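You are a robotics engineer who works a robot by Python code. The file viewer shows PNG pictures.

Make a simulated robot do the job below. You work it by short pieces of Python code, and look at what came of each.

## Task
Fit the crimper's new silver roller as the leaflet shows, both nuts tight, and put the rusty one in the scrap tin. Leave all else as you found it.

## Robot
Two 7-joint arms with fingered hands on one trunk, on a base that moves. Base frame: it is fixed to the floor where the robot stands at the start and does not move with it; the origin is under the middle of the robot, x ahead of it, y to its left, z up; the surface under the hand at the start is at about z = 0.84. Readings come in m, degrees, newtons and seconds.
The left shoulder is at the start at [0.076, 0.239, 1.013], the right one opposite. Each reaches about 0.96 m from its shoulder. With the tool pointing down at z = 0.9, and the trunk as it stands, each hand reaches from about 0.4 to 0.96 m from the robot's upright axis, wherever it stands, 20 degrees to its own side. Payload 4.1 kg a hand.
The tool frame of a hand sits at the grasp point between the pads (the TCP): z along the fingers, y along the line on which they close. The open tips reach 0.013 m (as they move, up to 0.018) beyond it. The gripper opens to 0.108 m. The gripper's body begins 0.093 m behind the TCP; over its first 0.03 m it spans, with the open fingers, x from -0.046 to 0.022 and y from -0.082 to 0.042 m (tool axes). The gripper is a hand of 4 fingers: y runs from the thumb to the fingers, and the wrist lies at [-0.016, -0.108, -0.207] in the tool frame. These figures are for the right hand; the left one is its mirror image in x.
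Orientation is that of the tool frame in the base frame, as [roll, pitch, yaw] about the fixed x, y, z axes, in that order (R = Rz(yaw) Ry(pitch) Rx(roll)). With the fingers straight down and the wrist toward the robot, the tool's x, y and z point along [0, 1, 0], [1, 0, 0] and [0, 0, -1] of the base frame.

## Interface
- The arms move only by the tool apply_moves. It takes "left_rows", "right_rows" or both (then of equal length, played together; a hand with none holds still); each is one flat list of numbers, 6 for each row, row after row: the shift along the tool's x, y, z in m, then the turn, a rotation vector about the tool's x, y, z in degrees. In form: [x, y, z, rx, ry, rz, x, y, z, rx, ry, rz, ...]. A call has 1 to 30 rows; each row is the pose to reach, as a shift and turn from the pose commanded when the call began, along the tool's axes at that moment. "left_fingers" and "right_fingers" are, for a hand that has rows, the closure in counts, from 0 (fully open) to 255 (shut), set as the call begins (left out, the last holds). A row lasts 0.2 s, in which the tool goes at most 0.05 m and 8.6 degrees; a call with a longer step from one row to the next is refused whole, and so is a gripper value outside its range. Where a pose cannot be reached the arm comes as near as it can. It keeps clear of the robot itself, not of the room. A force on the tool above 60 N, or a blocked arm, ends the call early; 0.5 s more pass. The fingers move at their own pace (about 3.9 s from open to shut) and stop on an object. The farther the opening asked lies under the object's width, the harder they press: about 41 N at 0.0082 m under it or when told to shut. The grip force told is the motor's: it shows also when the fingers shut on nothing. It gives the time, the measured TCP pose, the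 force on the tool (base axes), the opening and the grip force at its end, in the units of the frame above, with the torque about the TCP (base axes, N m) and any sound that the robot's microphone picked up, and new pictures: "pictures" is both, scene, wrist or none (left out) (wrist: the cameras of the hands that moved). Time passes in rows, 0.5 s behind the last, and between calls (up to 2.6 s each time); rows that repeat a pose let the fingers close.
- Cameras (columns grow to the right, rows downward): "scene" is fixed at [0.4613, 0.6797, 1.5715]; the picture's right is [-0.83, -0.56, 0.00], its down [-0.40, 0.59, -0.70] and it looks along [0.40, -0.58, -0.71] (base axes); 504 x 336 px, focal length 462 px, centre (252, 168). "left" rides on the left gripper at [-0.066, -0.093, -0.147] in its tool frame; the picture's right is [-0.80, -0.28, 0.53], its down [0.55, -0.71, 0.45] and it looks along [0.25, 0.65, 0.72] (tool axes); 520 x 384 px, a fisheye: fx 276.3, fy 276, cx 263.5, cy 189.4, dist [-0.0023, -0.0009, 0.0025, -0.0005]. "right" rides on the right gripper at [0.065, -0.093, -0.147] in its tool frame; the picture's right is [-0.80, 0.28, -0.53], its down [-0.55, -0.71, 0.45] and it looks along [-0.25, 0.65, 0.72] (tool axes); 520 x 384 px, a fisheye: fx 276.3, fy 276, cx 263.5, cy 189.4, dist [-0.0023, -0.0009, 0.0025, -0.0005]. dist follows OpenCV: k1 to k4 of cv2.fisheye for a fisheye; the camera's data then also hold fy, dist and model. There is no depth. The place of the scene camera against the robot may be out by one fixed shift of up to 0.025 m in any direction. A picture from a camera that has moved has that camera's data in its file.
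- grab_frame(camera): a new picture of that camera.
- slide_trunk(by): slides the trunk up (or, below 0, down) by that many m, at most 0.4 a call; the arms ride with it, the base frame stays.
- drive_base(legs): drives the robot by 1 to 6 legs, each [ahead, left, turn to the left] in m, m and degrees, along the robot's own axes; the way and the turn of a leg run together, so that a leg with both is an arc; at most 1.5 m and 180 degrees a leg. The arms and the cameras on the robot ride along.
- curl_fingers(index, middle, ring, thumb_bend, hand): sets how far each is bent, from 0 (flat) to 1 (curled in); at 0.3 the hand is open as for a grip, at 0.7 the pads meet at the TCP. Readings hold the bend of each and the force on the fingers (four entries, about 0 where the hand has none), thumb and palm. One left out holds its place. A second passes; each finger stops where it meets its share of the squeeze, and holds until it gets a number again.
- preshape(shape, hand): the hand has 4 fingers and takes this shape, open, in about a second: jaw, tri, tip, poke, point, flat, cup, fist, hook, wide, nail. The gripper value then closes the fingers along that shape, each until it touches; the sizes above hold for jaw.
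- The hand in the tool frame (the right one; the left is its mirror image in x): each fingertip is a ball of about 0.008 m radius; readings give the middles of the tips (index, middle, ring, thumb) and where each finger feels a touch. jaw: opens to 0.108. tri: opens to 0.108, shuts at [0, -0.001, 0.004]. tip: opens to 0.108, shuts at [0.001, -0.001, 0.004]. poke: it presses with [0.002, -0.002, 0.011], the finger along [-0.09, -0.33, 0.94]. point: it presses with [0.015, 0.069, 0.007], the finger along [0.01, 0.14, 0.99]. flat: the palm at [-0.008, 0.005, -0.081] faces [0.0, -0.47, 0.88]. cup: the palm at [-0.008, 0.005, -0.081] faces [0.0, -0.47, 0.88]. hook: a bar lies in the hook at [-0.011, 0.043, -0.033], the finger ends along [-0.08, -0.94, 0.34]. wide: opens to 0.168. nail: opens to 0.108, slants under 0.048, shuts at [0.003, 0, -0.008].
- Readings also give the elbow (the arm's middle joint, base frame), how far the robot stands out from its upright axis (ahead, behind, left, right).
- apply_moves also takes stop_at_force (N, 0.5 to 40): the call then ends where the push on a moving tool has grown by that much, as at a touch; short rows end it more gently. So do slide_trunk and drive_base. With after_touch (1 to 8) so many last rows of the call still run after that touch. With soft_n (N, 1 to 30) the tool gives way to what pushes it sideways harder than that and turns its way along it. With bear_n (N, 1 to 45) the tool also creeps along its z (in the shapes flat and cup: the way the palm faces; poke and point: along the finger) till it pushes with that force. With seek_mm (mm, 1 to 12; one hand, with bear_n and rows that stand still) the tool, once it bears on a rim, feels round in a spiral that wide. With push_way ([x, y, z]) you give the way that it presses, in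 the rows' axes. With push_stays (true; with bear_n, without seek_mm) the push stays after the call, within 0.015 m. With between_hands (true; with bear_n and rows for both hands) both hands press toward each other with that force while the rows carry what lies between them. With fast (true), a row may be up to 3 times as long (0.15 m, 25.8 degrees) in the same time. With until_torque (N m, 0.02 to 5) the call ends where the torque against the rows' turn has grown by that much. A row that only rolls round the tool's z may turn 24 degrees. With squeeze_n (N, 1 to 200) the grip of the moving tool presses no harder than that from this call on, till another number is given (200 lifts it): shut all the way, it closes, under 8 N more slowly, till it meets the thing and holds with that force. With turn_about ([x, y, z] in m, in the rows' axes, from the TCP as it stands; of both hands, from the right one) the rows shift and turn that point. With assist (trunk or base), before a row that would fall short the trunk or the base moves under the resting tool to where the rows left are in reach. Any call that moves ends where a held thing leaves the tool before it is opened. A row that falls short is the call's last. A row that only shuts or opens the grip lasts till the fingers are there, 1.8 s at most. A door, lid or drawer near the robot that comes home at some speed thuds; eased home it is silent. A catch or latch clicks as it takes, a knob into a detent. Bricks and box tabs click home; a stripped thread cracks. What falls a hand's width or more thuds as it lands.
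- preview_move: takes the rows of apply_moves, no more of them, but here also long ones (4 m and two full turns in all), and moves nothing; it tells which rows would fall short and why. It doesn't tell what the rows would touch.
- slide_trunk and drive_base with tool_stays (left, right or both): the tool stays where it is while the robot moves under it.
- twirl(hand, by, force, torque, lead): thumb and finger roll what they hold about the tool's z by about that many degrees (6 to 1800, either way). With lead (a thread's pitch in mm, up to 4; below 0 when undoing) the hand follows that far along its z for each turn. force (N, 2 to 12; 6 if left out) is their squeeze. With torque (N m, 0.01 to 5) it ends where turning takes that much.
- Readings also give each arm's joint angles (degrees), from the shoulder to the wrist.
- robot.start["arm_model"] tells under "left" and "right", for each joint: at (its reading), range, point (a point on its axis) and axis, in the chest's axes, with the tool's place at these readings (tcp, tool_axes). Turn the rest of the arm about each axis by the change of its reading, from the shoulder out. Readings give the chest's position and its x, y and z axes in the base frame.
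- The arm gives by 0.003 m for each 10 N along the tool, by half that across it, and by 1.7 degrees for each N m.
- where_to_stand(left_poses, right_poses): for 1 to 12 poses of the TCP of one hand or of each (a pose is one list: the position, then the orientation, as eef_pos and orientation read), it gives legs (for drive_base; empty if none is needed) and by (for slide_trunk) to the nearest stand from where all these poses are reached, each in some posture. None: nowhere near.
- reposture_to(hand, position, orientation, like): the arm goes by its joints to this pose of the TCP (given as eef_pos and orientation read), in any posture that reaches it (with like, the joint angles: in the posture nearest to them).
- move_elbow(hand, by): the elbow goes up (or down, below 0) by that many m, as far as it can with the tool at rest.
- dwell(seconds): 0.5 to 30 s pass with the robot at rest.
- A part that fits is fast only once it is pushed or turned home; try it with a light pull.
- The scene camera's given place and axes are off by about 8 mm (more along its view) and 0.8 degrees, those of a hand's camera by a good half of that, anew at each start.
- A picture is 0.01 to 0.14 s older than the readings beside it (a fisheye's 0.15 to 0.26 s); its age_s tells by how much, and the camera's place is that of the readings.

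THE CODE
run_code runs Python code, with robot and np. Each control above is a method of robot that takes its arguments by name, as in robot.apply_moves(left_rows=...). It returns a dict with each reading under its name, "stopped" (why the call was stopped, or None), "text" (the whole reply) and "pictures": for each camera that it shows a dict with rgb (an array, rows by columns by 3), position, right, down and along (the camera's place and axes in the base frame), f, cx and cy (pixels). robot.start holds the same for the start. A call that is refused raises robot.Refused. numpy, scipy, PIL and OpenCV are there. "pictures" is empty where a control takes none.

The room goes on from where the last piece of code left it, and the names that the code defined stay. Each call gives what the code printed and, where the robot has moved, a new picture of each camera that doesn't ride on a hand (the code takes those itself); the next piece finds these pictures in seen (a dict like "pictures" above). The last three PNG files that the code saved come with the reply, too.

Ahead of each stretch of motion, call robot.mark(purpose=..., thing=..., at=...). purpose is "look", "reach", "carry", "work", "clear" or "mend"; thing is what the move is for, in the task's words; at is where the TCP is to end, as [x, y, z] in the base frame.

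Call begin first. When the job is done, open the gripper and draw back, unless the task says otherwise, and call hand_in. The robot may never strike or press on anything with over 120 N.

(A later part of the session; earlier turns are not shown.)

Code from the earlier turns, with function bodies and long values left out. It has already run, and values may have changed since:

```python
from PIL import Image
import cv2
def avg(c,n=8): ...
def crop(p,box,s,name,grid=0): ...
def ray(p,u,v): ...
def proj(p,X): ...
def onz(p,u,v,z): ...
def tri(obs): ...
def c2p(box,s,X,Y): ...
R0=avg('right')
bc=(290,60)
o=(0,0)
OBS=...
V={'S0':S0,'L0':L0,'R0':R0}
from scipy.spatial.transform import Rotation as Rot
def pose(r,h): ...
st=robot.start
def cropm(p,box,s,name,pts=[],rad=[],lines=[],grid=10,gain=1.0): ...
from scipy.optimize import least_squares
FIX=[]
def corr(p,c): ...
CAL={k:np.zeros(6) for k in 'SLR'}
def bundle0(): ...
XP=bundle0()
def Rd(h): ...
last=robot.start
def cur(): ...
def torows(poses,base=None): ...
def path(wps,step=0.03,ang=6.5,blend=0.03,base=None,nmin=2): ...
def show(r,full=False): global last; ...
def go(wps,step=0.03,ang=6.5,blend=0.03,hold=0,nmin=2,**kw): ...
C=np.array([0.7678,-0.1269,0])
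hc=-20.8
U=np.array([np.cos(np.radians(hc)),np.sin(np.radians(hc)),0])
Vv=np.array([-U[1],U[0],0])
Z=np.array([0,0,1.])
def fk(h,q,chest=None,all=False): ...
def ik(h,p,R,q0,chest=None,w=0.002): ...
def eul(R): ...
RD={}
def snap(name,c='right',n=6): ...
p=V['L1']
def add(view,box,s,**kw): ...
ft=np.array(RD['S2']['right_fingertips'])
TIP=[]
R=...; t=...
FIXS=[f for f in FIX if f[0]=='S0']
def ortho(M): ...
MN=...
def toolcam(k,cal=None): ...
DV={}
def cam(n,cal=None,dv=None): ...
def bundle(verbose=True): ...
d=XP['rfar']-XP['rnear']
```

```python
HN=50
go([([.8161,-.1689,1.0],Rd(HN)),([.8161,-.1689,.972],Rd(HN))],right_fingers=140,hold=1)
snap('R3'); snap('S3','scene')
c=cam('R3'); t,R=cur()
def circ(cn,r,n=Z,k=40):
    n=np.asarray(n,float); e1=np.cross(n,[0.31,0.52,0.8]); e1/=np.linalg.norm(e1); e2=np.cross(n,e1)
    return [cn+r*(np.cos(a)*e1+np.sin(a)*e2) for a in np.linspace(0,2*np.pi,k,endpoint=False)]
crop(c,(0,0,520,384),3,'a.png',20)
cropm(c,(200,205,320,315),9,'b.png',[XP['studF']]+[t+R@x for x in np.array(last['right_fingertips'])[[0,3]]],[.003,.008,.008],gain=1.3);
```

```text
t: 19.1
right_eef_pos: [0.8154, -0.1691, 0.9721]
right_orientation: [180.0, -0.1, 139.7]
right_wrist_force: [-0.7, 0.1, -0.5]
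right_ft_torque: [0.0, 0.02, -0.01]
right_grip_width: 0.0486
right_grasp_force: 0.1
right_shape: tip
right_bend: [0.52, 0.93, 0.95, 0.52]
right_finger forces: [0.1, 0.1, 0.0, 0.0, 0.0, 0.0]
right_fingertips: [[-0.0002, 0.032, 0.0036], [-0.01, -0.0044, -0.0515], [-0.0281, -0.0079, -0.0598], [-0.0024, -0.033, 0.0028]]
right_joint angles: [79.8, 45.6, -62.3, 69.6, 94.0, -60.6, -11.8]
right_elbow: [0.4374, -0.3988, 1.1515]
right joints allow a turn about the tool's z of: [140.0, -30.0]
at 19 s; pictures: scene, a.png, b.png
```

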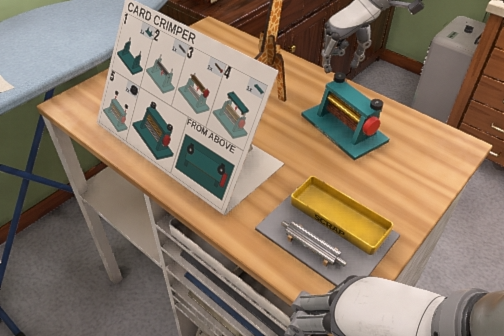

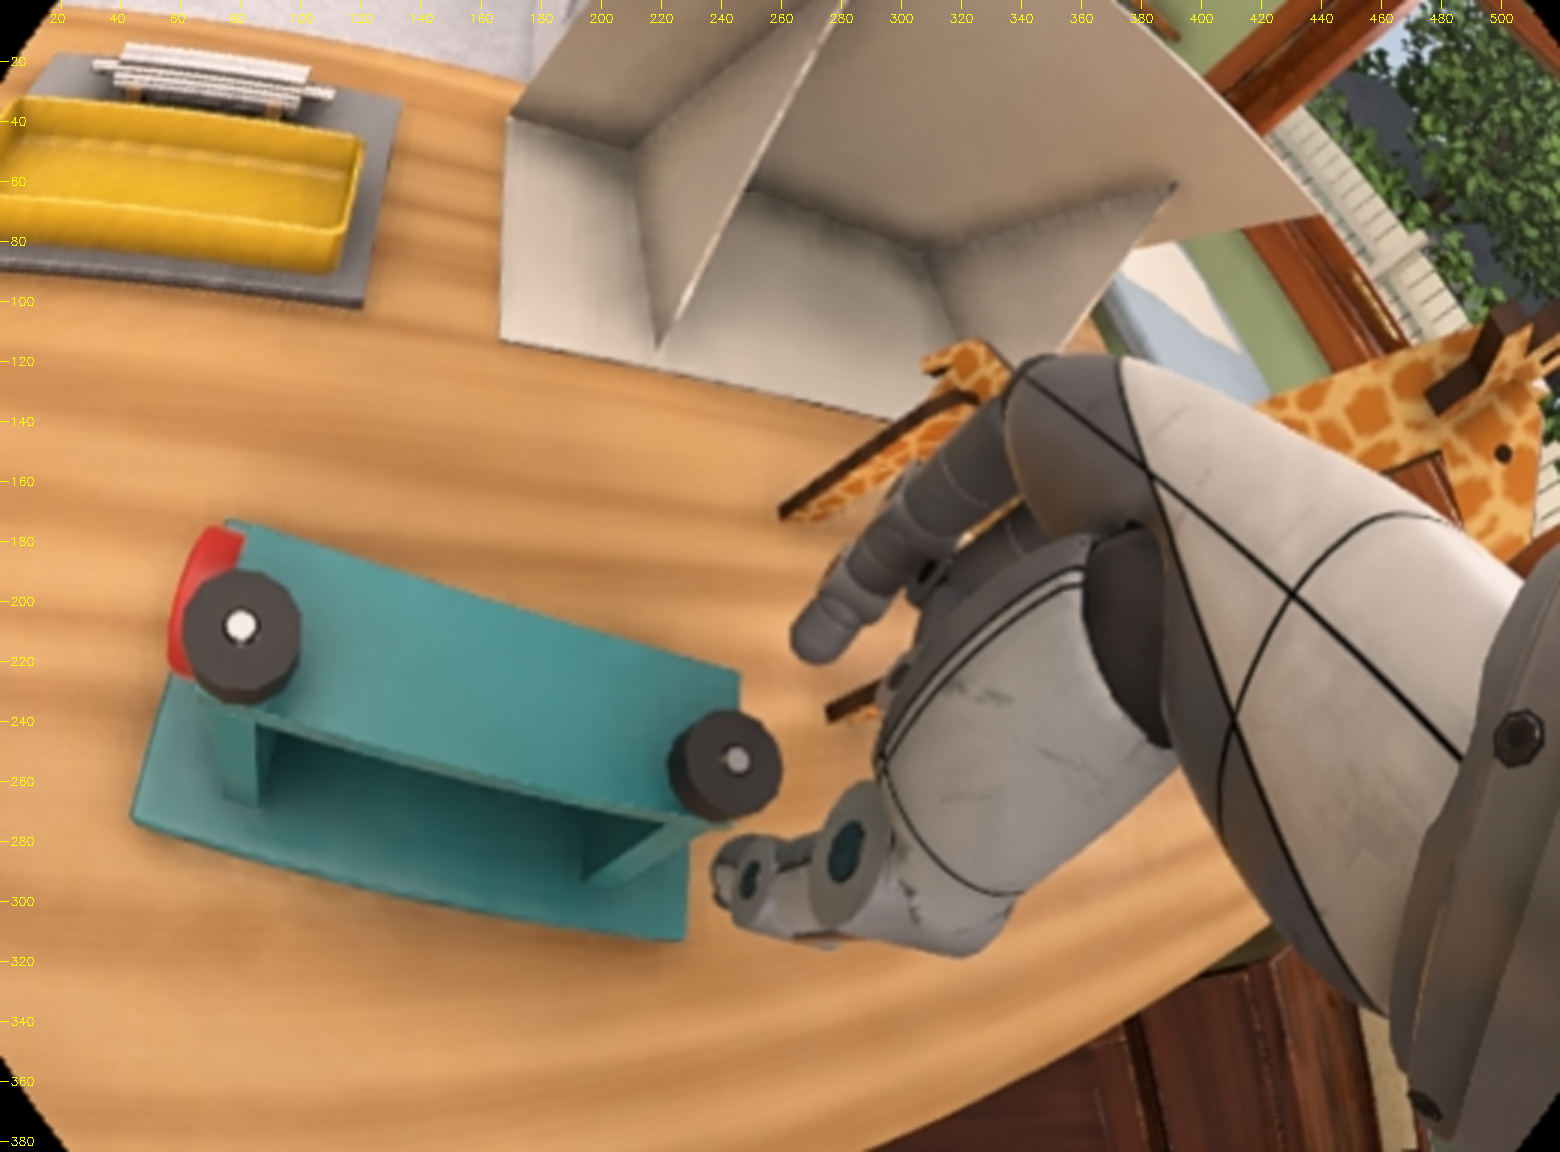

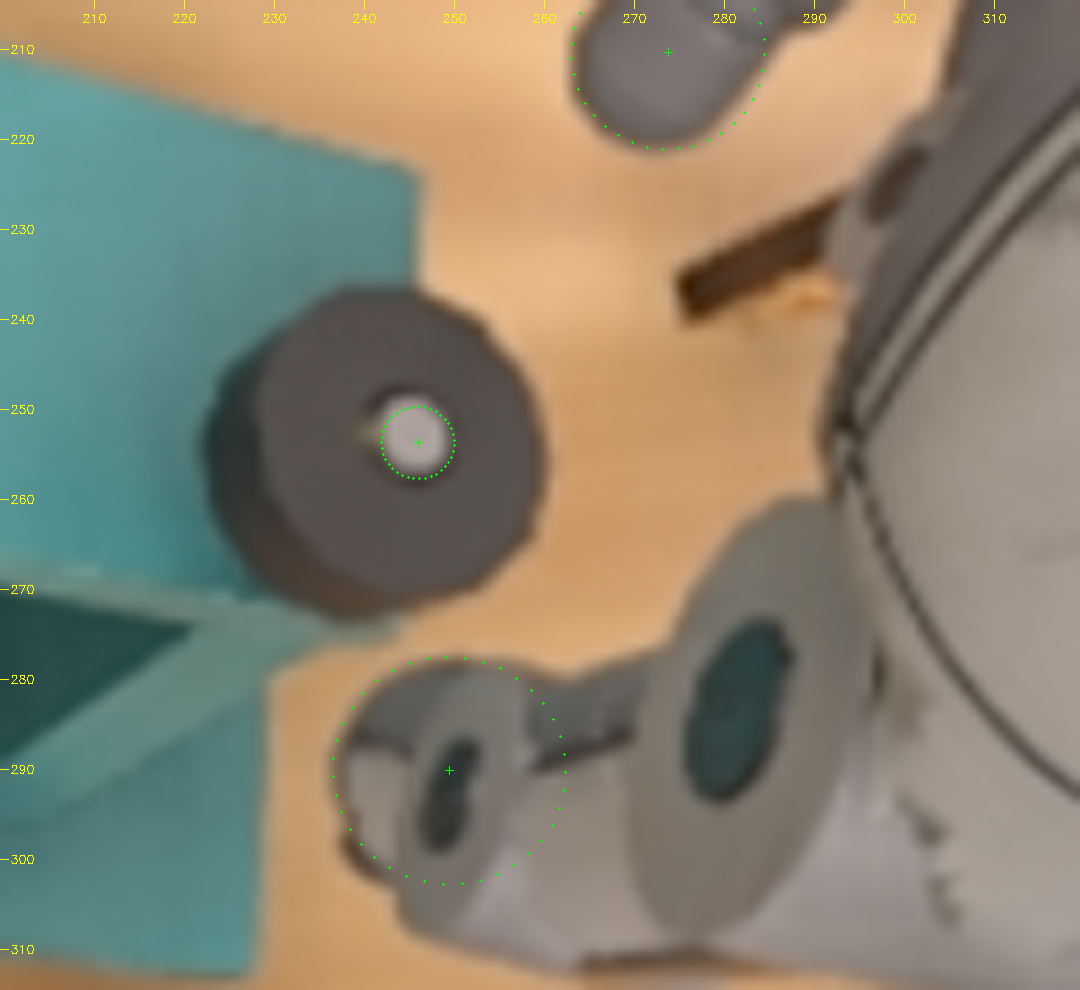

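```python
def blob(n,uv,r=7,frac=.5):
    a=V[n]['rgb'].mean(2); u,v=int(round(uv[0])),int(round(uv[1])); w=a[v-r:v+r+1,u-r:u+r+1]
    th=np.median(w)+frac*(w.max()-np.median(w)); m=np.clip((w-th)/(w.max()-th)*3+.5,0,1); yy,xx=np.mgrid[-r:r+1,-r:r+1]
    return (u+(m*xx).sum()/m.sum(),v+(m*yy).sum()/m.sum())
def addraw(n,k,uv): OBS[k]=[x for x in OBS.get(k,[]) if x[0]!=n]+[(n,tuple(uv))]
for k in ['studN','studF']:
    uv=blob('R3',proj(cam('R3'),XP[k])); print(k,uv,proj(cam('R3'),XP[k])); addraw('R3',k,uv)
add('R3',o,3,baseFR=(684,939),baseNR=(132,820),leafR=(500,339),matD=(362,302),matA=(401,101))
add('R3',(200,205),9,capFL=(424,166)); add('R3',o,3,capNL=(246,529))
add('R2',(130,180),9,capFL=(1255,182),capNL=(376,140)); add('R1',(205,165),9,capNL=(540,445)); add('S0',bc,10,capFL=(368,245),capNL=(775,553))
bundle()
def frame():
    global U,Vv,C,hc
    d=XP['studF']-XP['studN']; d[2]=0; U=d/np.linalg.norm(d); Vv=np.array([-U[1],U[0],0]); hc=np.degrees(np.arctan2(U[1],U[0]))
    C=np.mean([XP[k] for k in ['baseNL','baseNR','baseFL','baseFR']],0); C[2]=0
def W(u,v,z): return C+u*U+v*Vv+z*Z
def loc(X): return np.array([(X-C)@U,(X-C)@Vv,X[2]])
frame(); print(C,hc)
for k in ['studN','studF','capFL','capNL','baseNL','baseFR']: print(k,loc(XP[k]))
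def seg(a,b,n=25): return list(np.linspace(a,b,n))
def boxl(u0,u1,v0,v1,z0,z1,Wf=None):
    Wf=Wf or W; L=[]
    for z in (z0,z1):
        c=[Wf(u0,v0,z),Wf(u1,v0,z),Wf(u1,v1,z),Wf(u0,v1,z)]
        L+=[seg(c[i],c[(i+1)%4],max(3,int(np.linalg.norm(c[i]-c[(i+1)%4])/.003))) for i in range(4)]
    return L
def nutl(k,zt,zb,r=.013): return [circ(np.r_[XP[k][:2],z],r) for z in (zt,zb)]
Ls=nutl('studN',.9443,.9323)+nutl('studF',.9443,.9323)+boxl(-.068,.068,-.033,.013,.9323,.9243)
cropm(cam('R3'),(40,165,270,320),6,'a.png',lines=Ls,gain=1.3)
cropm(cam('S0'),(310,65,395,150),14,'b.png',lines=Ls,gain=1.3)
cropm(cam('R1'),(225,195,305,260),14,'c.png',lines=Ls,gain=1.3);
```

```text
studN (np.float64(79.89954022710292), np.float64(207.93207436991923)) [ 81.4775 209.4204]
studF (np.float64(245.3518236371576), np.float64(252.78791228519577)) [245.8942 253.6572]
  resid matA R1 [-0.0534  0.9401]
  resid capFL S0 [-0.6159 -0.5114]
  resid capNL R3 [ 0.9079 -0.1166]
  resid capNL R1 [0.4834 2.2941]
S [-0.0137  0.003   0.0071 -0.0085 -0.0009 -0.0026] [0.0034 0.0035 0.0021 0.0035 0.0036 0.0023]
L [-0.0005 -0.004   0.0072  0.0062 -0.0015 -0.0031] [0.0008 0.0009 0.0013 0.0029 0.0027 0.0017]
R [-0.001  -0.0001  0.0013 -0.0015  0.0041 -0.0052] [0.0006 0.0007 0.0008 0.0019 0.0018 0.0017]
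cost 61.94999464498196 128
matA [0.7745 0.2382 0.8418] [0.0007 0.0006 0.0009]
matB [0.5564 0.2618 0.8417] [0.0006 0.0007 0.001 ]
matC [0.5376 0.0938 0.8417] [0.0006 0.0006 0.001 ]
rfar [0.7331 0.208  0.8588] [0.0007 0.0006 0.001 ]
rnear [0.5923 0.223  0.8591] [0.0006 0.0007 0.0009]
leafR [0.8211 0.0557 0.839 ] [0.0007 0.0006 0.001 ]
baseNL [ 0.6993 -0.0428  0.8472] [0.0006 0.0006 0.0009]
matD [0.7555 0.0699 0.8419] [0.0007 0.0006 0.0009]
chNL [ 0.7167 -0.0767  0.8503] [0.001  0.0008 0.0013]
baseFL [ 0.8759 -0.1113  0.8472] [0.0011 0.001  0.0009]
baseNR [ 0.6604 -0.1443  0.8471] [0.0007 0.0006 0.0009]
baseFR [ 0.8363 -0.2122  0.8472] [0.0009 0.0007 0.001 ]
studN [ 0.7042 -0.125   0.947 ] [0.0006 0.0005 0.0008]
studF [ 0.8157 -0.1686  0.947 ] [0.0007 0.0005 0.0008]
capFL [ 0.8348 -0.1413  0.9319] [0.001  0.0006 0.0013]
capNL [ 0.7068 -0.0926  0.9301] [0.0007 0.0006 0.0009]
[ 0.768  -0.1277  0.    ] -21.3242082048471
studN [-0.0604 -0.0207  0.947 ]
studF [ 0.0593 -0.0207  0.947 ]
capFL [0.0672 0.0116 0.9319]
capNL [-0.0697  0.0104  0.9301]
baseNL [-0.0948  0.054   0.8472]
baseFR [ 0.0944 -0.0539  0.8472]
at 19 s; pictures: a.png, b.png, c.png
```

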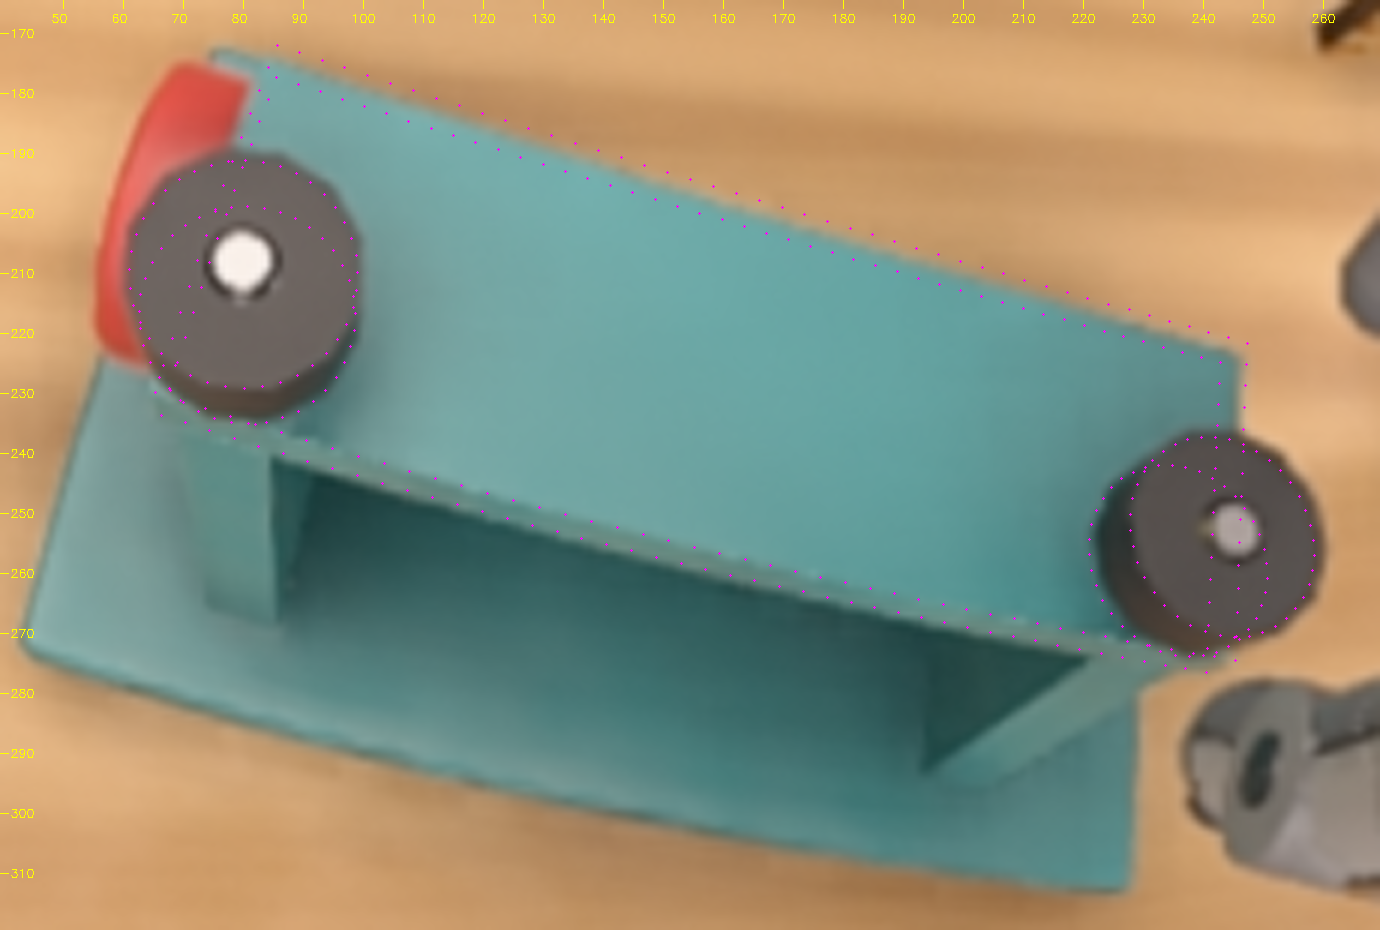

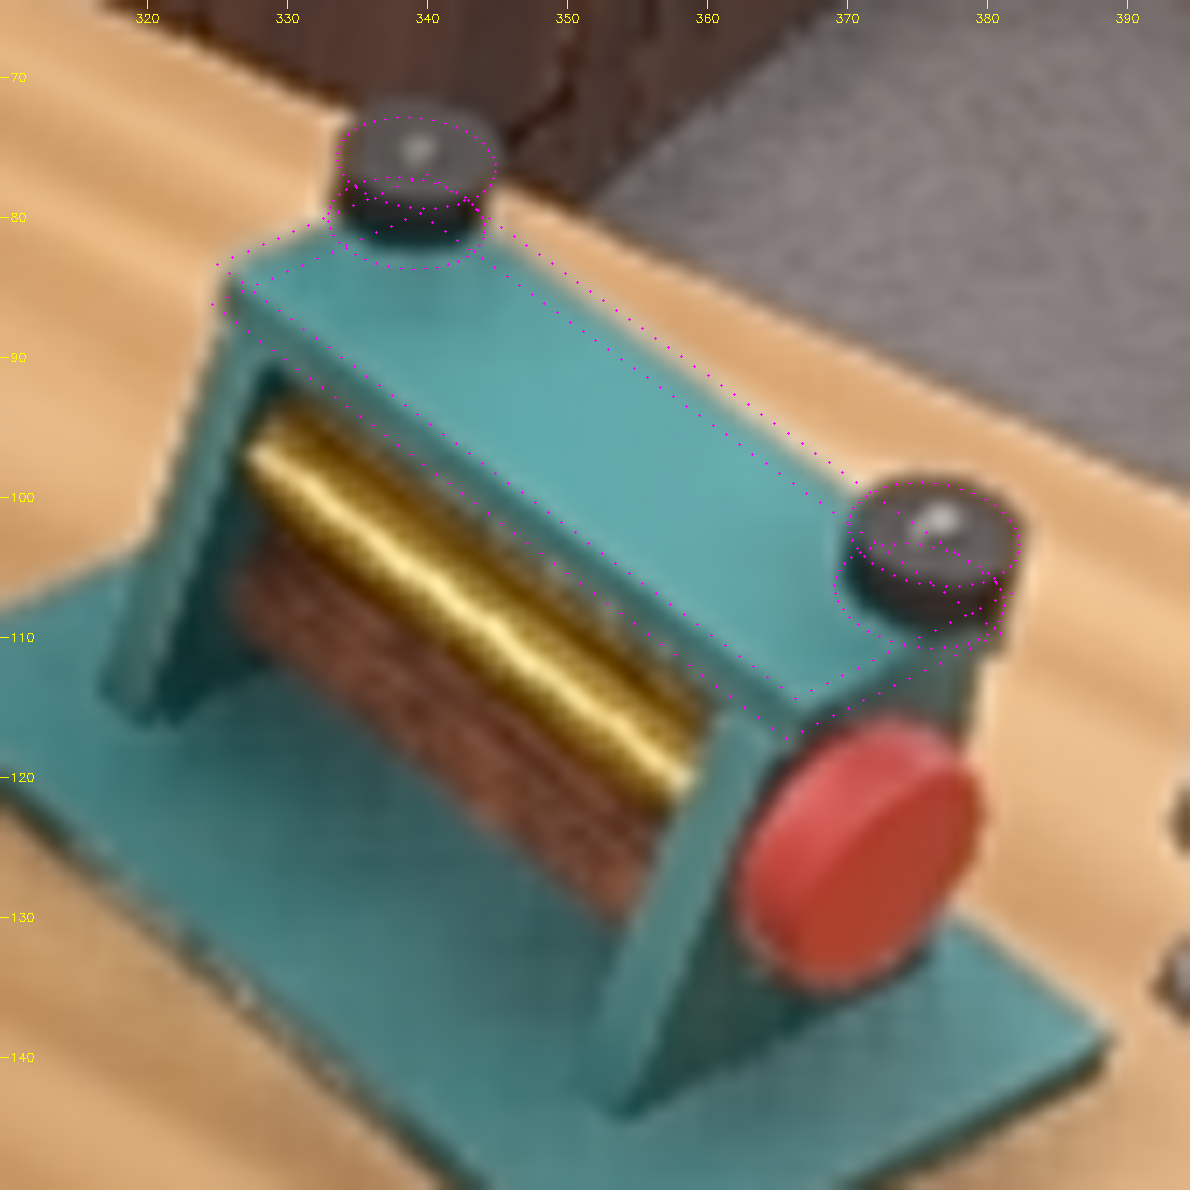

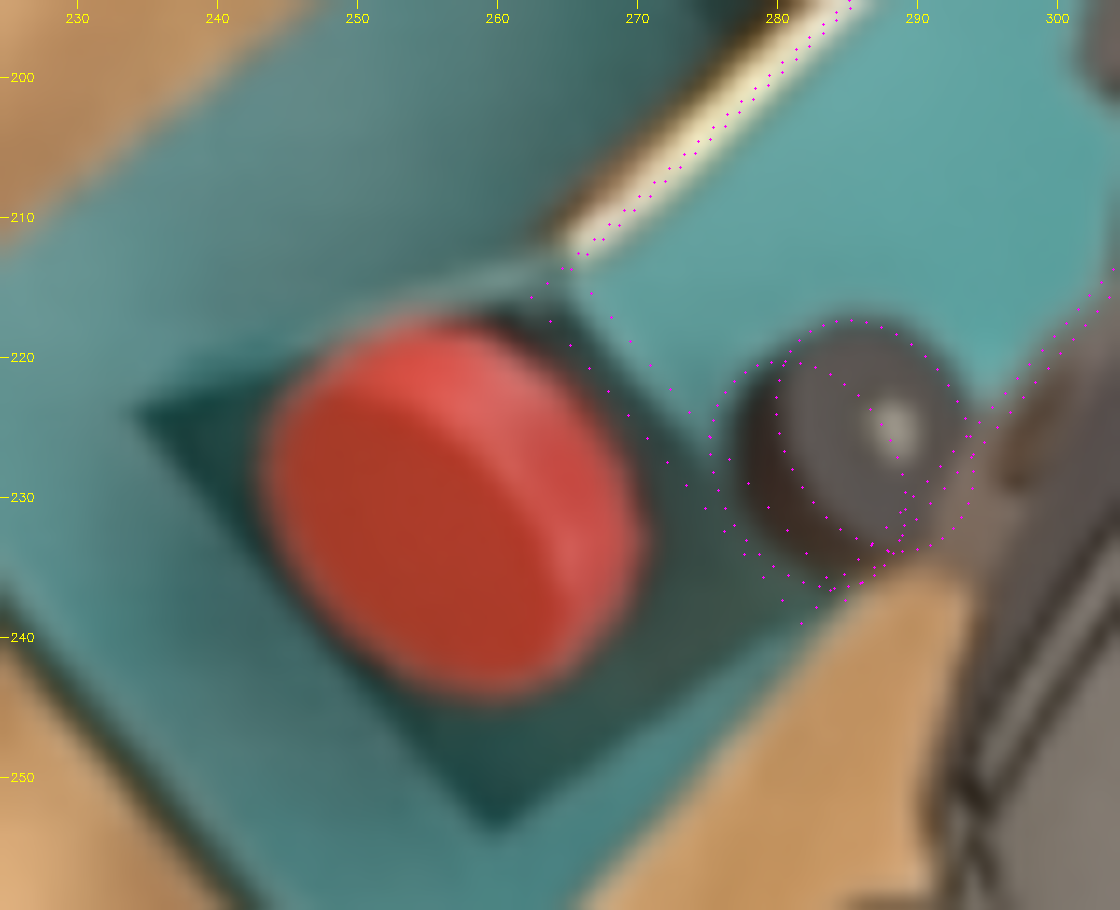

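```python
OBS['capNL']=[x for x in OBS['capNL'] if x[0]!='R1']
RN=Rd(HN)
def nutpose(k,z): return np.r_[XP[k][:2],z]+RN@np.array([.0005,.0005,0])
go([(nutpose('studF',.9442),RN)],step=.012,right_fingers=165,hold=1)
snap('R4')
robot.mark(purpose='work',thing='far nut',at=[float(x) for x in nutpose('studF',.955)])
show(robot.twirl(hand='right',by=-360,force=10,lead=-1.5))
snap('R5');snap('S5','scene')
def tips(n):
    t,R=pose(RD[n],'right'); return [t+R@x for x in np.array(RD[n]['right_fingertips'])]
def side(name,ims): 
    h=max(i.shape[0] for i in ims); Image.fromarray(np.hstack([np.pad(i,((0,h-i.shape[0]),(0,4),(0,0))) for i in ims])).save(name)
side('a.png',[cropm(cam(n),(215,205,305,300),8,'/tmp/x.jpg',lines=nutl('studF',.9455,.935),gain=1.4) for n in ['R4','R5']])
cropm(cam('S5'),(300,45,395,165),9,'b.png',lines=nutl('studF',.9455,.935),gain=1.3);
```

```text
t: 20.7
right_eef_pos: [0.8149, -0.1676, 0.9467]
right_orientation: [179.9, -0.1, 140.2]
right_wrist_force: [0.8, 0.3, 2.5]
right_ft_torque: [0.06, -0.07, -0.02]
right_grip_width: 0.0356
right_grasp_force: 0.0
right_shape: tip
right_bend: [0.55, 0.93, 0.95, 0.56]
right_finger forces: [2.7, 0.0, 0.1, 0.1, 0.1, 0.1]
right_fingertips: [[0.0002, 0.0275, 0.0052], [-0.0091, -0.0044, -0.0513], [-0.0272, -0.0081, -0.0592], [-0.0015, -0.0285, 0.0039]]
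right_touch: [[0.003, 0.0291, 0.0139], -, -, -]
right_joint angles: [77.6, 44.9, -62.4, 69.8, 92.9, -58.8, -12.5]
right_elbow: [0.4379, -0.3983, 1.1377]
right joints allow a turn about the tool's z of: [140.0, -30.0]
t: 70.8
right_eef_pos: [0.8158, -0.1678, 0.9489]
right_orientation: [-179.9, -0.7, 140.6]
right_wrist_force: [-0.3, -0.6, 0.3]
right_mean force: [0.2, 0.46, -0.23]
right_ft_torque: [-0.02, 0.01, 0.02]
right_grip_width: 0.0499
right_grasp_force: 0.0
right_shape: tip
right_bend: [0.51, 0.93, 0.95, 0.5]
right_finger forces: [0.0, 0.1, 0.0, 0.1, 0.1, 0.2]
right_fingertips: [[0.0002, 0.0313, 0.0053], [-0.0098, -0.003, -0.0509], [-0.027, -0.0071, -0.06], [-0.0037, -0.0323, 0.0024]]
right_joint angles: [74.3, 42.0, -53.4, 68.3, 87.4, -64.7, -13.6]
right_elbow: [0.4397, -0.3884, 1.1134]
fingers rolled: -360.0
strokes: 5
at 71 s; pictures: scene, a.png, b.png
```

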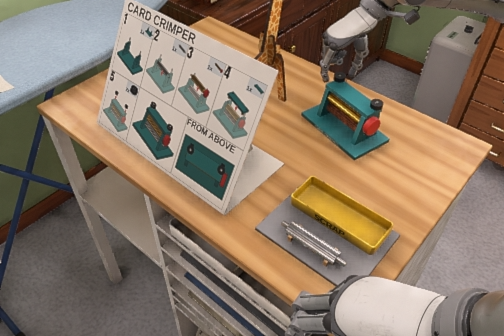

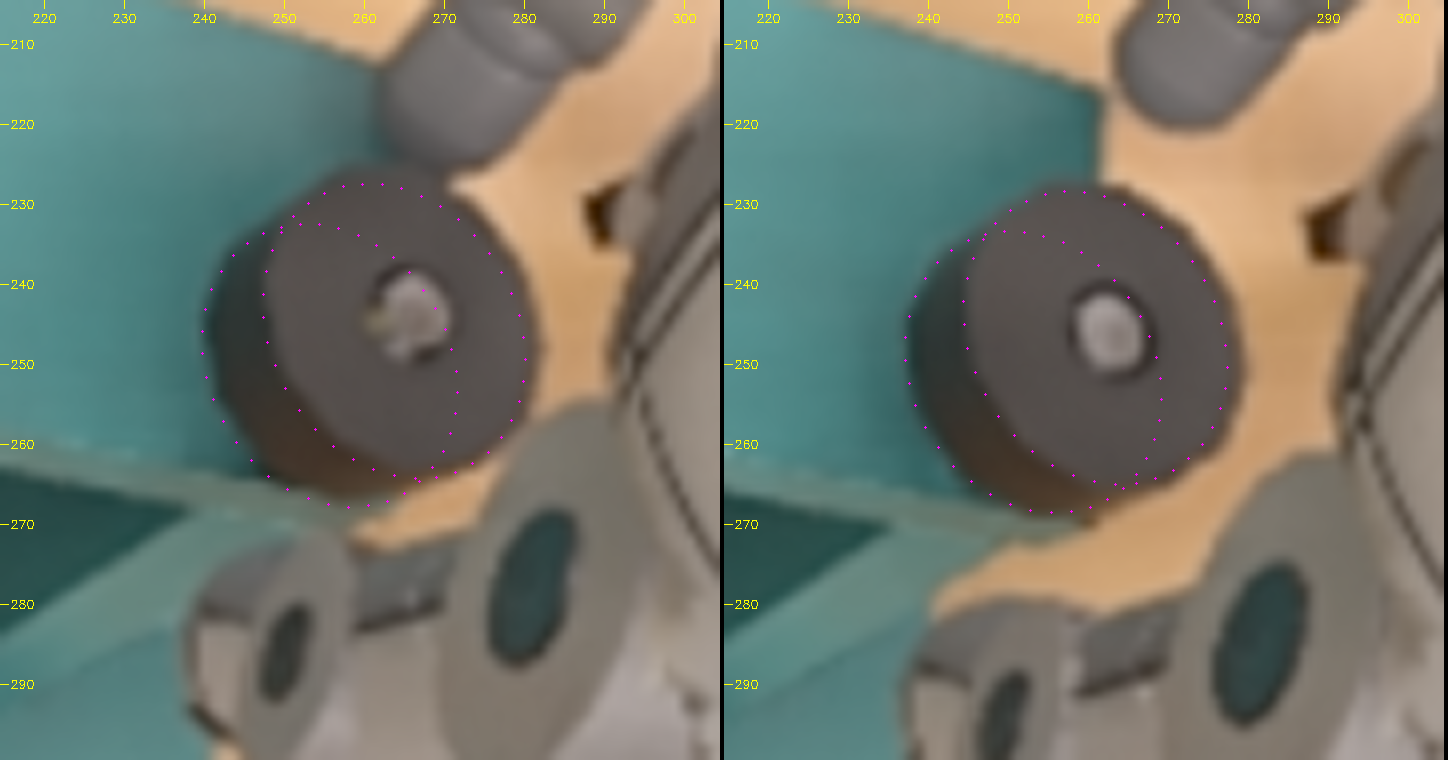

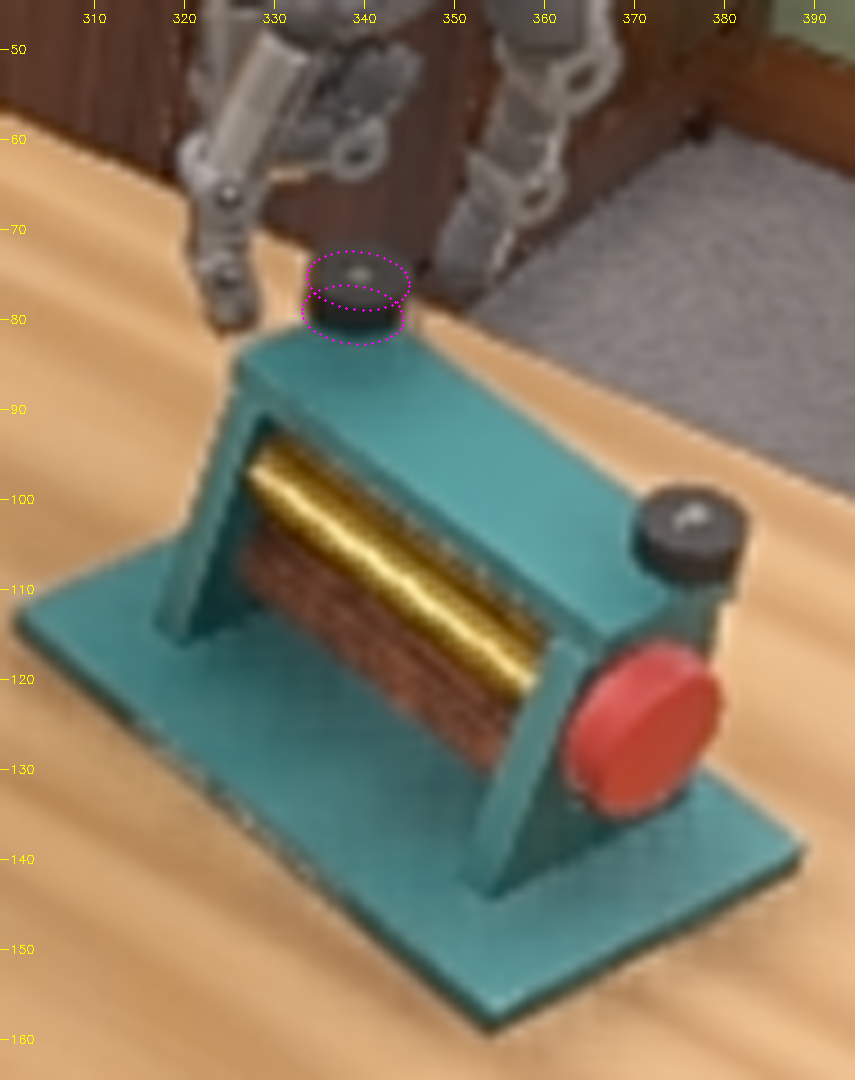

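```python
from scipy.ndimage import map_coordinates, gaussian_filter
def samp(img,uv):
    uv=np.asarray(uv); return np.stack([map_coordinates(img[...,c],[uv[...,1],uv[...,0]],order=1,mode='nearest') for c in range(3)],-1)
def topview(c,cn,half,n=600,gain=1.5,ax=None):
    e1,e2=ax or (U,Vv); g=np.linspace(-half,half,n); a,b=np.meshgrid(g,-g)
    X=cn+a[...,None]*e1+b[...,None]*e2; uv=proj(c,X).astype(np.float32)
    im=cv2.remap(np.asarray(c['rgb'],np.float32),uv[...,0],uv[...,1],cv2.INTER_CUBIC)
    return (255*(np.clip(im,0,255)/255)**(1/gain)).astype(np.uint8)
ims=[]
for n in ['R3','R4','R5']:
    im=topview(cam(n),XP['studF'],.02,500).copy()
    for r in [.003,.013]: cv2.circle(im,(250,250),int(r/.02*250),(0,255,0),1)
    ims.append(im)
side('a.png',ims)
def shift(a,b,box):
    x0,y0,x1,y1=box; yy,xx=np.mgrid[y0:y1,x0:x1]; g=np.stack([xx,yy],-1).astype(float)
    f=lambda d:(samp(b,g+d[:2]/2)*d[2]-samp(a,g-d[:2]/2)).ravel()
    return least_squares(f,[0.1,-0.1,1],diff_step=None).x
print(shift(V['S2']['rgb'],V['S5']['rgb'],(333,78,345,85)),shift(V['S2']['rgb'],V['S5']['rgb'],(345,145,375,162)))
print(proj(cam('S0'),XP['studF']+.001*Z)-proj(cam('S0'),XP['studF']))
d=XP['studF']-cam('R5')['position']; print('per mm',d@U/d[2],d@Vv/d[2])
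```

```text
[ 0.1736 -0.2981  1.219 ] [ 0.0483 -0.0058  0.9852]
[ 0.0593 -0.3635]
per mm -0.6042131267125959 -0.44981874050250187
at 71 s; pictures: a.png
```

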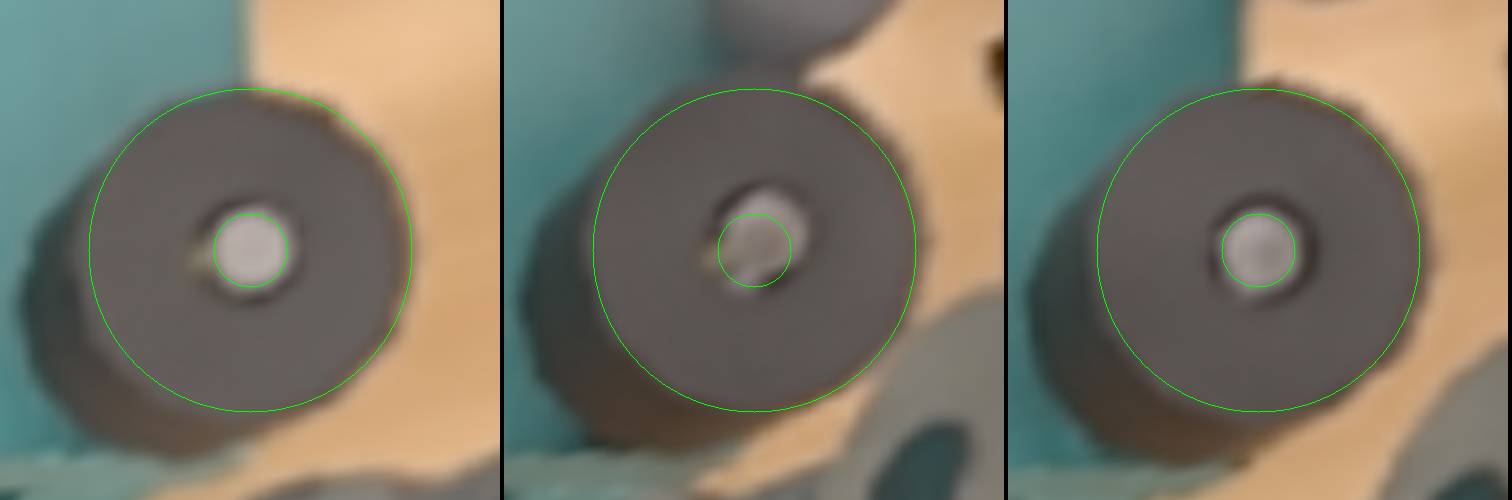

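```python
show(robot.twirl(hand='right',by=-1440,force=8,lead=-1.25))
snap('R6');snap('S6','scene')
side('a.png',[cropm(cam('R6'),(215,205,305,300),8,'/tmp/x.jpg',lines=nutl('studF',.9455,.935),gain=1.4),cropm(cam('S6'),(310,45,370,105),12,'/tmp/x.jpg',lines=nutl('studF',.9455,.935),gain=1.4)])
```

```text
t: 140.6
right_eef_pos: [0.8165, -0.169, 0.9501]
right_orientation: [179.6, -0.3, 150.3]
right_wrist_force: [-0.6, 0.2, 0.1]
right_mean force: [-0.21, 0.34, -0.41]
right_ft_torque: [0.02, -0.02, 0.03]
right_grip_width: 0.0302
right_grasp_force: 0.0
right_shape: tip
right_bend: [0.57, 0.95, 0.97, 0.58]
right_finger forces: [0.1, 0.0, 0.0, 0.0, 0.0, 0.0]
right_fingertips: [[-0.0004, 0.0245, 0.0053], [-0.0084, -0.0042, -0.0526], [-0.0269, -0.007, -0.0618], [-0.0016, -0.0239, 0.0032]]
right_joint angles: [72.9, 37.8, -43.9, 61.9, 87.7, -72.7, -28.3]
right_elbow: [0.4474, -0.3684, 1.0989]
fingers rolled: -550.0
strokes: 7
at 141 s; pictures: scene, a.png
```

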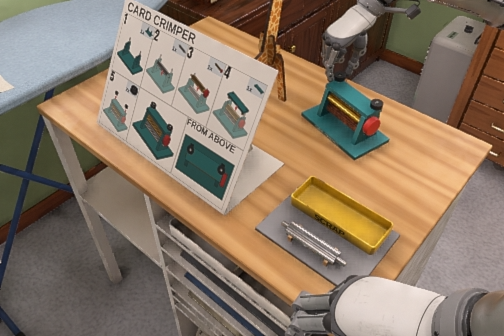

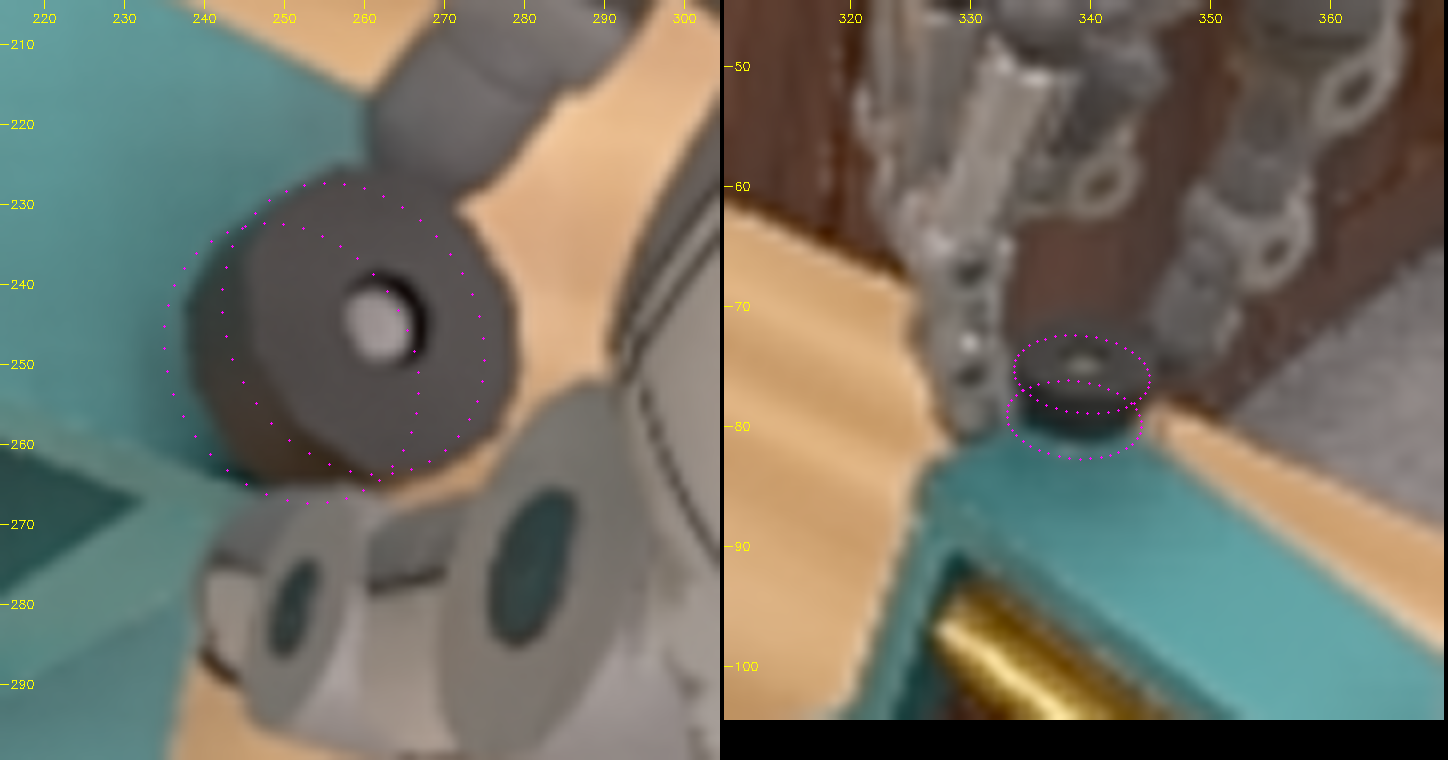

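```python
print(last['stopped'], [k for k in last if not k.startswith(('left_','right_'))])
def nutviews(n,k,zs,name='a.png',N=360):
    ims=[]
    for z in zs:
        im=topview(cam(n),np.r_[XP[k][:2],z],.02,N).copy()
        for r in [.004,.013]: cv2.circle(im,(N//2,N//2),int(r/.02*N/2),(0,255,0),1)
        cv2.putText(im,f'{n} {z:.4f}',(5,20),0,.6,(255,255,255),1); ims.append(im)
    side(name,ims)
nutviews('R6','studF',[.947,.949,.950,.951])
```

```text
None ['stopped', 'text', 't', 'trunk travel left (down, up)', 'robot x, y, heading', 'stands out', 'chest position', 'chest axes', 'fingers rolled', 'strokes', 'pictures']
at 141 s; pictures: a.png
```

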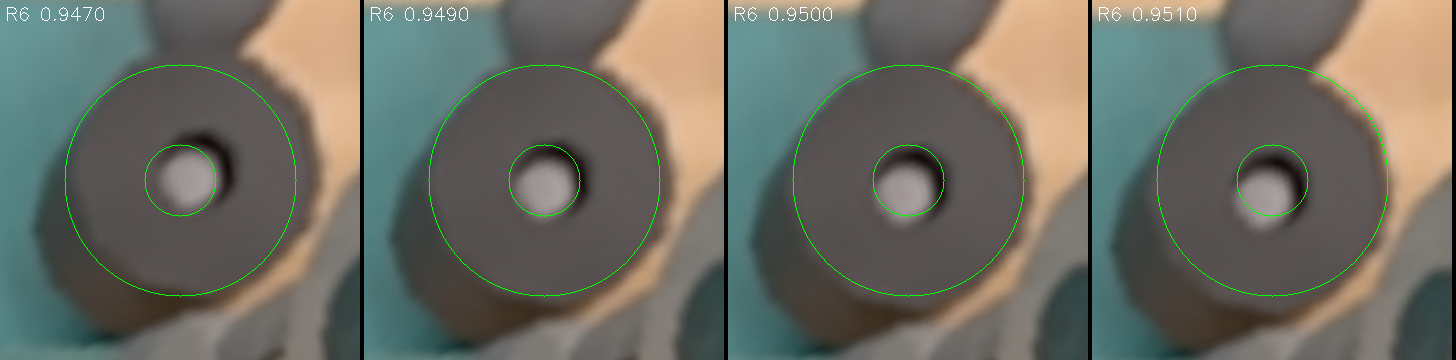

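```python
show(robot.twirl(hand='right',by=-1440,force=8,lead=-1.5))
snap('R7');snap('S7','scene')
side('a.png',[cropm(cam('R7'),(215,205,305,300),8,'/tmp/x.jpg',lines=nutl('studF',.9455,.935),gain=1.4),cropm(cam('S7'),(310,45,370,105),12,'/tmp/x.jpg',lines=nutl('studF',.9455,.935),gain=1.4)])
z=cur()[0][2]; nutviews('R7','studF',[.947,z-.0015,z,z+.0015],'b.png')
```

```text
t: 188.2
right_eef_pos: [0.817, -0.1684, 0.959]
right_orientation: [-179.9, -0.7, 150.3]
right_wrist_force: [-0.6, 0.0, -0.1]
right_ft_torque: [0.01, -0.01, -0.03]
right_grip_width: 0.0246
right_grasp_force: 7.4
right_shape: tip
right_bend: [0.62, 1.0, 1.0, 0.61]
right_finger forces: [7.2, 0.0, 0.0, 0.1, 7.3, 0.0]
right_fingertips: [[0.0001, 0.0184, 0.0041], [-0.0094, -0.0037, -0.0643], [-0.027, -0.0044, -0.071], [-0.0015, -0.0201, 0.0035]]
right_touch: [[0.0006, 0.0127, 0.0036], -, -, [-0.0009, -0.0139, 0.003]]
right_joint angles: [72.5, 35.8, -39.2, 60.7, 84.1, -76.4, -28.4]
right_elbow: [0.4491, -0.3579, 1.092]
fingers rolled: -360.0
strokes: 5
stopped: it has come off its thread and is still held
at 188 s; pictures: scene, a.png, b.png
```

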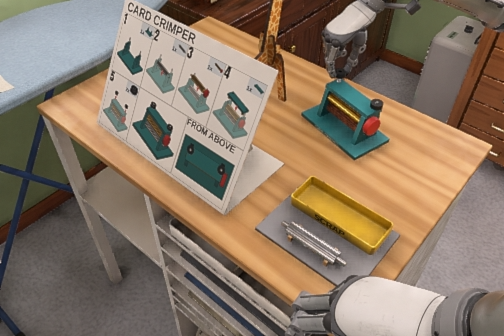

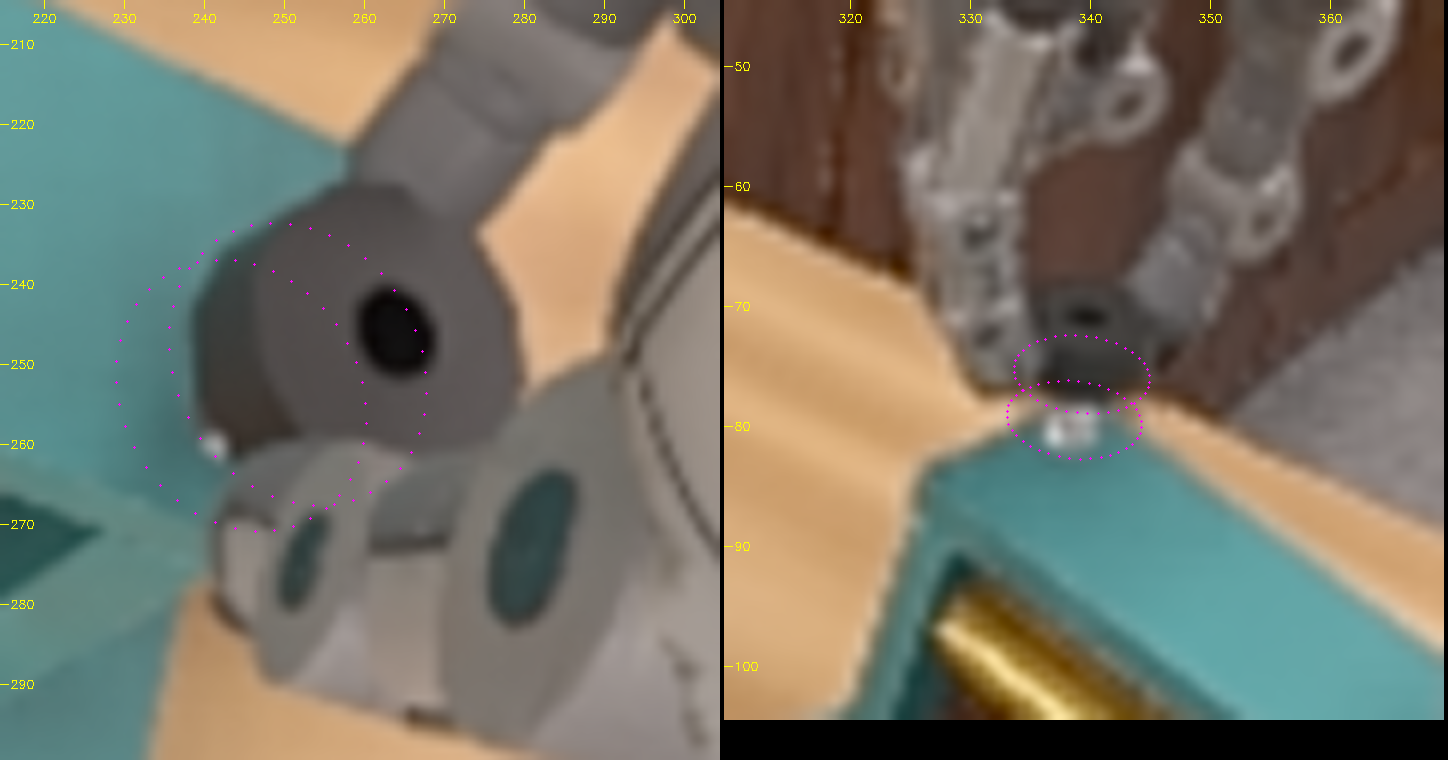

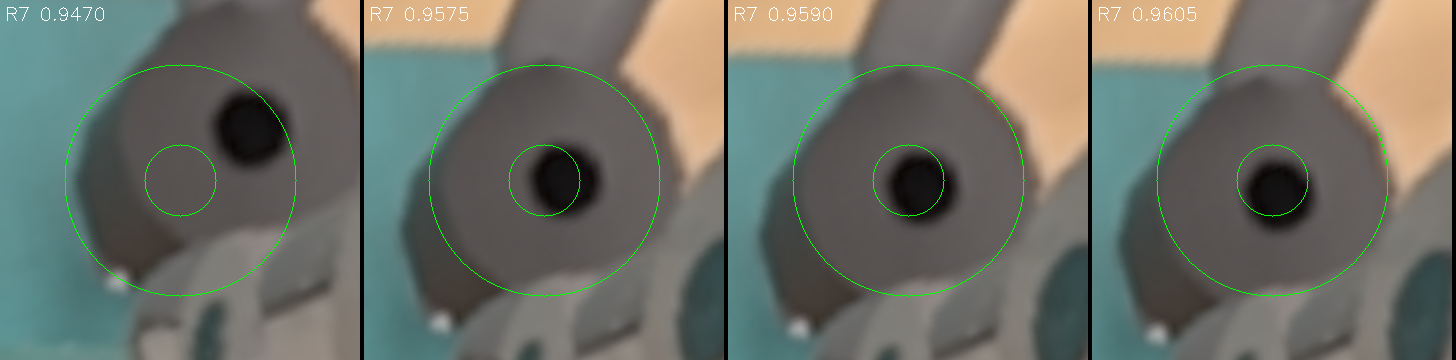

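```python
HN=60; RN=Rd(HN)
p,R=cur(); OFF_F=(p.copy(),R.copy())
NF=np.array([.655,-.205,0]); NN=np.array([.603,-.183,0])
robot.mark(purpose='carry',thing='far nut',at=[.655,-.205,.853])
go([(p+[-.0005,0,.04],R),(NF+[.02,-.003,.985],RN),(NF+[0,0,.862],RN)],blend=.022)
show(robot.apply_moves(right_rows=torows([(NF+[0,0,z],RN) for z in [.858,.855,.853,.8515,.8505]]),stop_at_force=2.5))
snap('R8');snap('S8','scene')
crop(V['R8'],(0,0,520,384),2,'a.png');
```

```text
t: 191.3
right_eef_pos: [0.6524, -0.2052, 0.8641]
right_orientation: [179.8, 0.2, 150.0]
right_wrist_force: [0.6, 0.0, -0.4]
right_ft_torque: [-0.01, -0.01, 0.01]
right_grip_width: 0.029
right_grasp_force: 41.1
right_shape: tip
right_bend: [0.57, 1.0, 1.0, 0.64]
right_finger forces: [29.4, 0.1, 0.0, 0.1, 29.4, 0.0]
right_fingertips: [[-0.0005, 0.0265, 0.0033], [-0.0089, -0.003, -0.0624], [-0.027, -0.0044, -0.071], [0.0006, -0.01, 0.0003]]
right_touch: [[0.0013, 0.0221, 0.003], -, -, [0.0007, -0.0054, 0.0012]]
right_joint angles: [44.7, 52.7, -36.1, 107.3, 76.7, -69.1, -9.6]
right_elbow: [0.3318, -0.4962, 0.9983]
right joints allow a turn about the tool's z of: [160.0, -170.0]
t: 192.8
right_eef_pos: [0.6565, -0.2043, 0.8534]
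right_orientation: [179.9, 0.0, 149.9]
right_wrist_force: [-0.7, 0.1, 0.2]
right_ft_torque: [0.0, 0.02, -0.03]
right_grip_width: 0.0295
right_grasp_force: 41.0
right_shape: tip
right_bend: [0.58, 1.0, 1.0, 0.63]
right_finger forces: [30.3, 0.0, 0.2, 0.0, 30.3, 0.1]
right_fingertips: [[0.0019, 0.0252, 0.003], [-0.0089, -0.003, -0.0624], [-0.027, -0.0044, -0.071], [0.0001, -0.0106, 0.0016]]
right_touch: [[0.0012, 0.0213, 0.0034], -, -, [0.0005, -0.0062, 0.0006]]
right_joint angles: [44.5, 51.9, -36.7, 105.9, 76.1, -68.5, -10.4]
right_elbow: [0.3331, -0.4949, 0.9929]
right joints allow a turn about the tool's z of: [100.0, -170.0]
stopped in row 5 (right hand): the force on the tool changed by as much as was asked; the commanded pose now lies on the row's line, as far along as the tool got
at 193 s; pictures: scene, a.png
```

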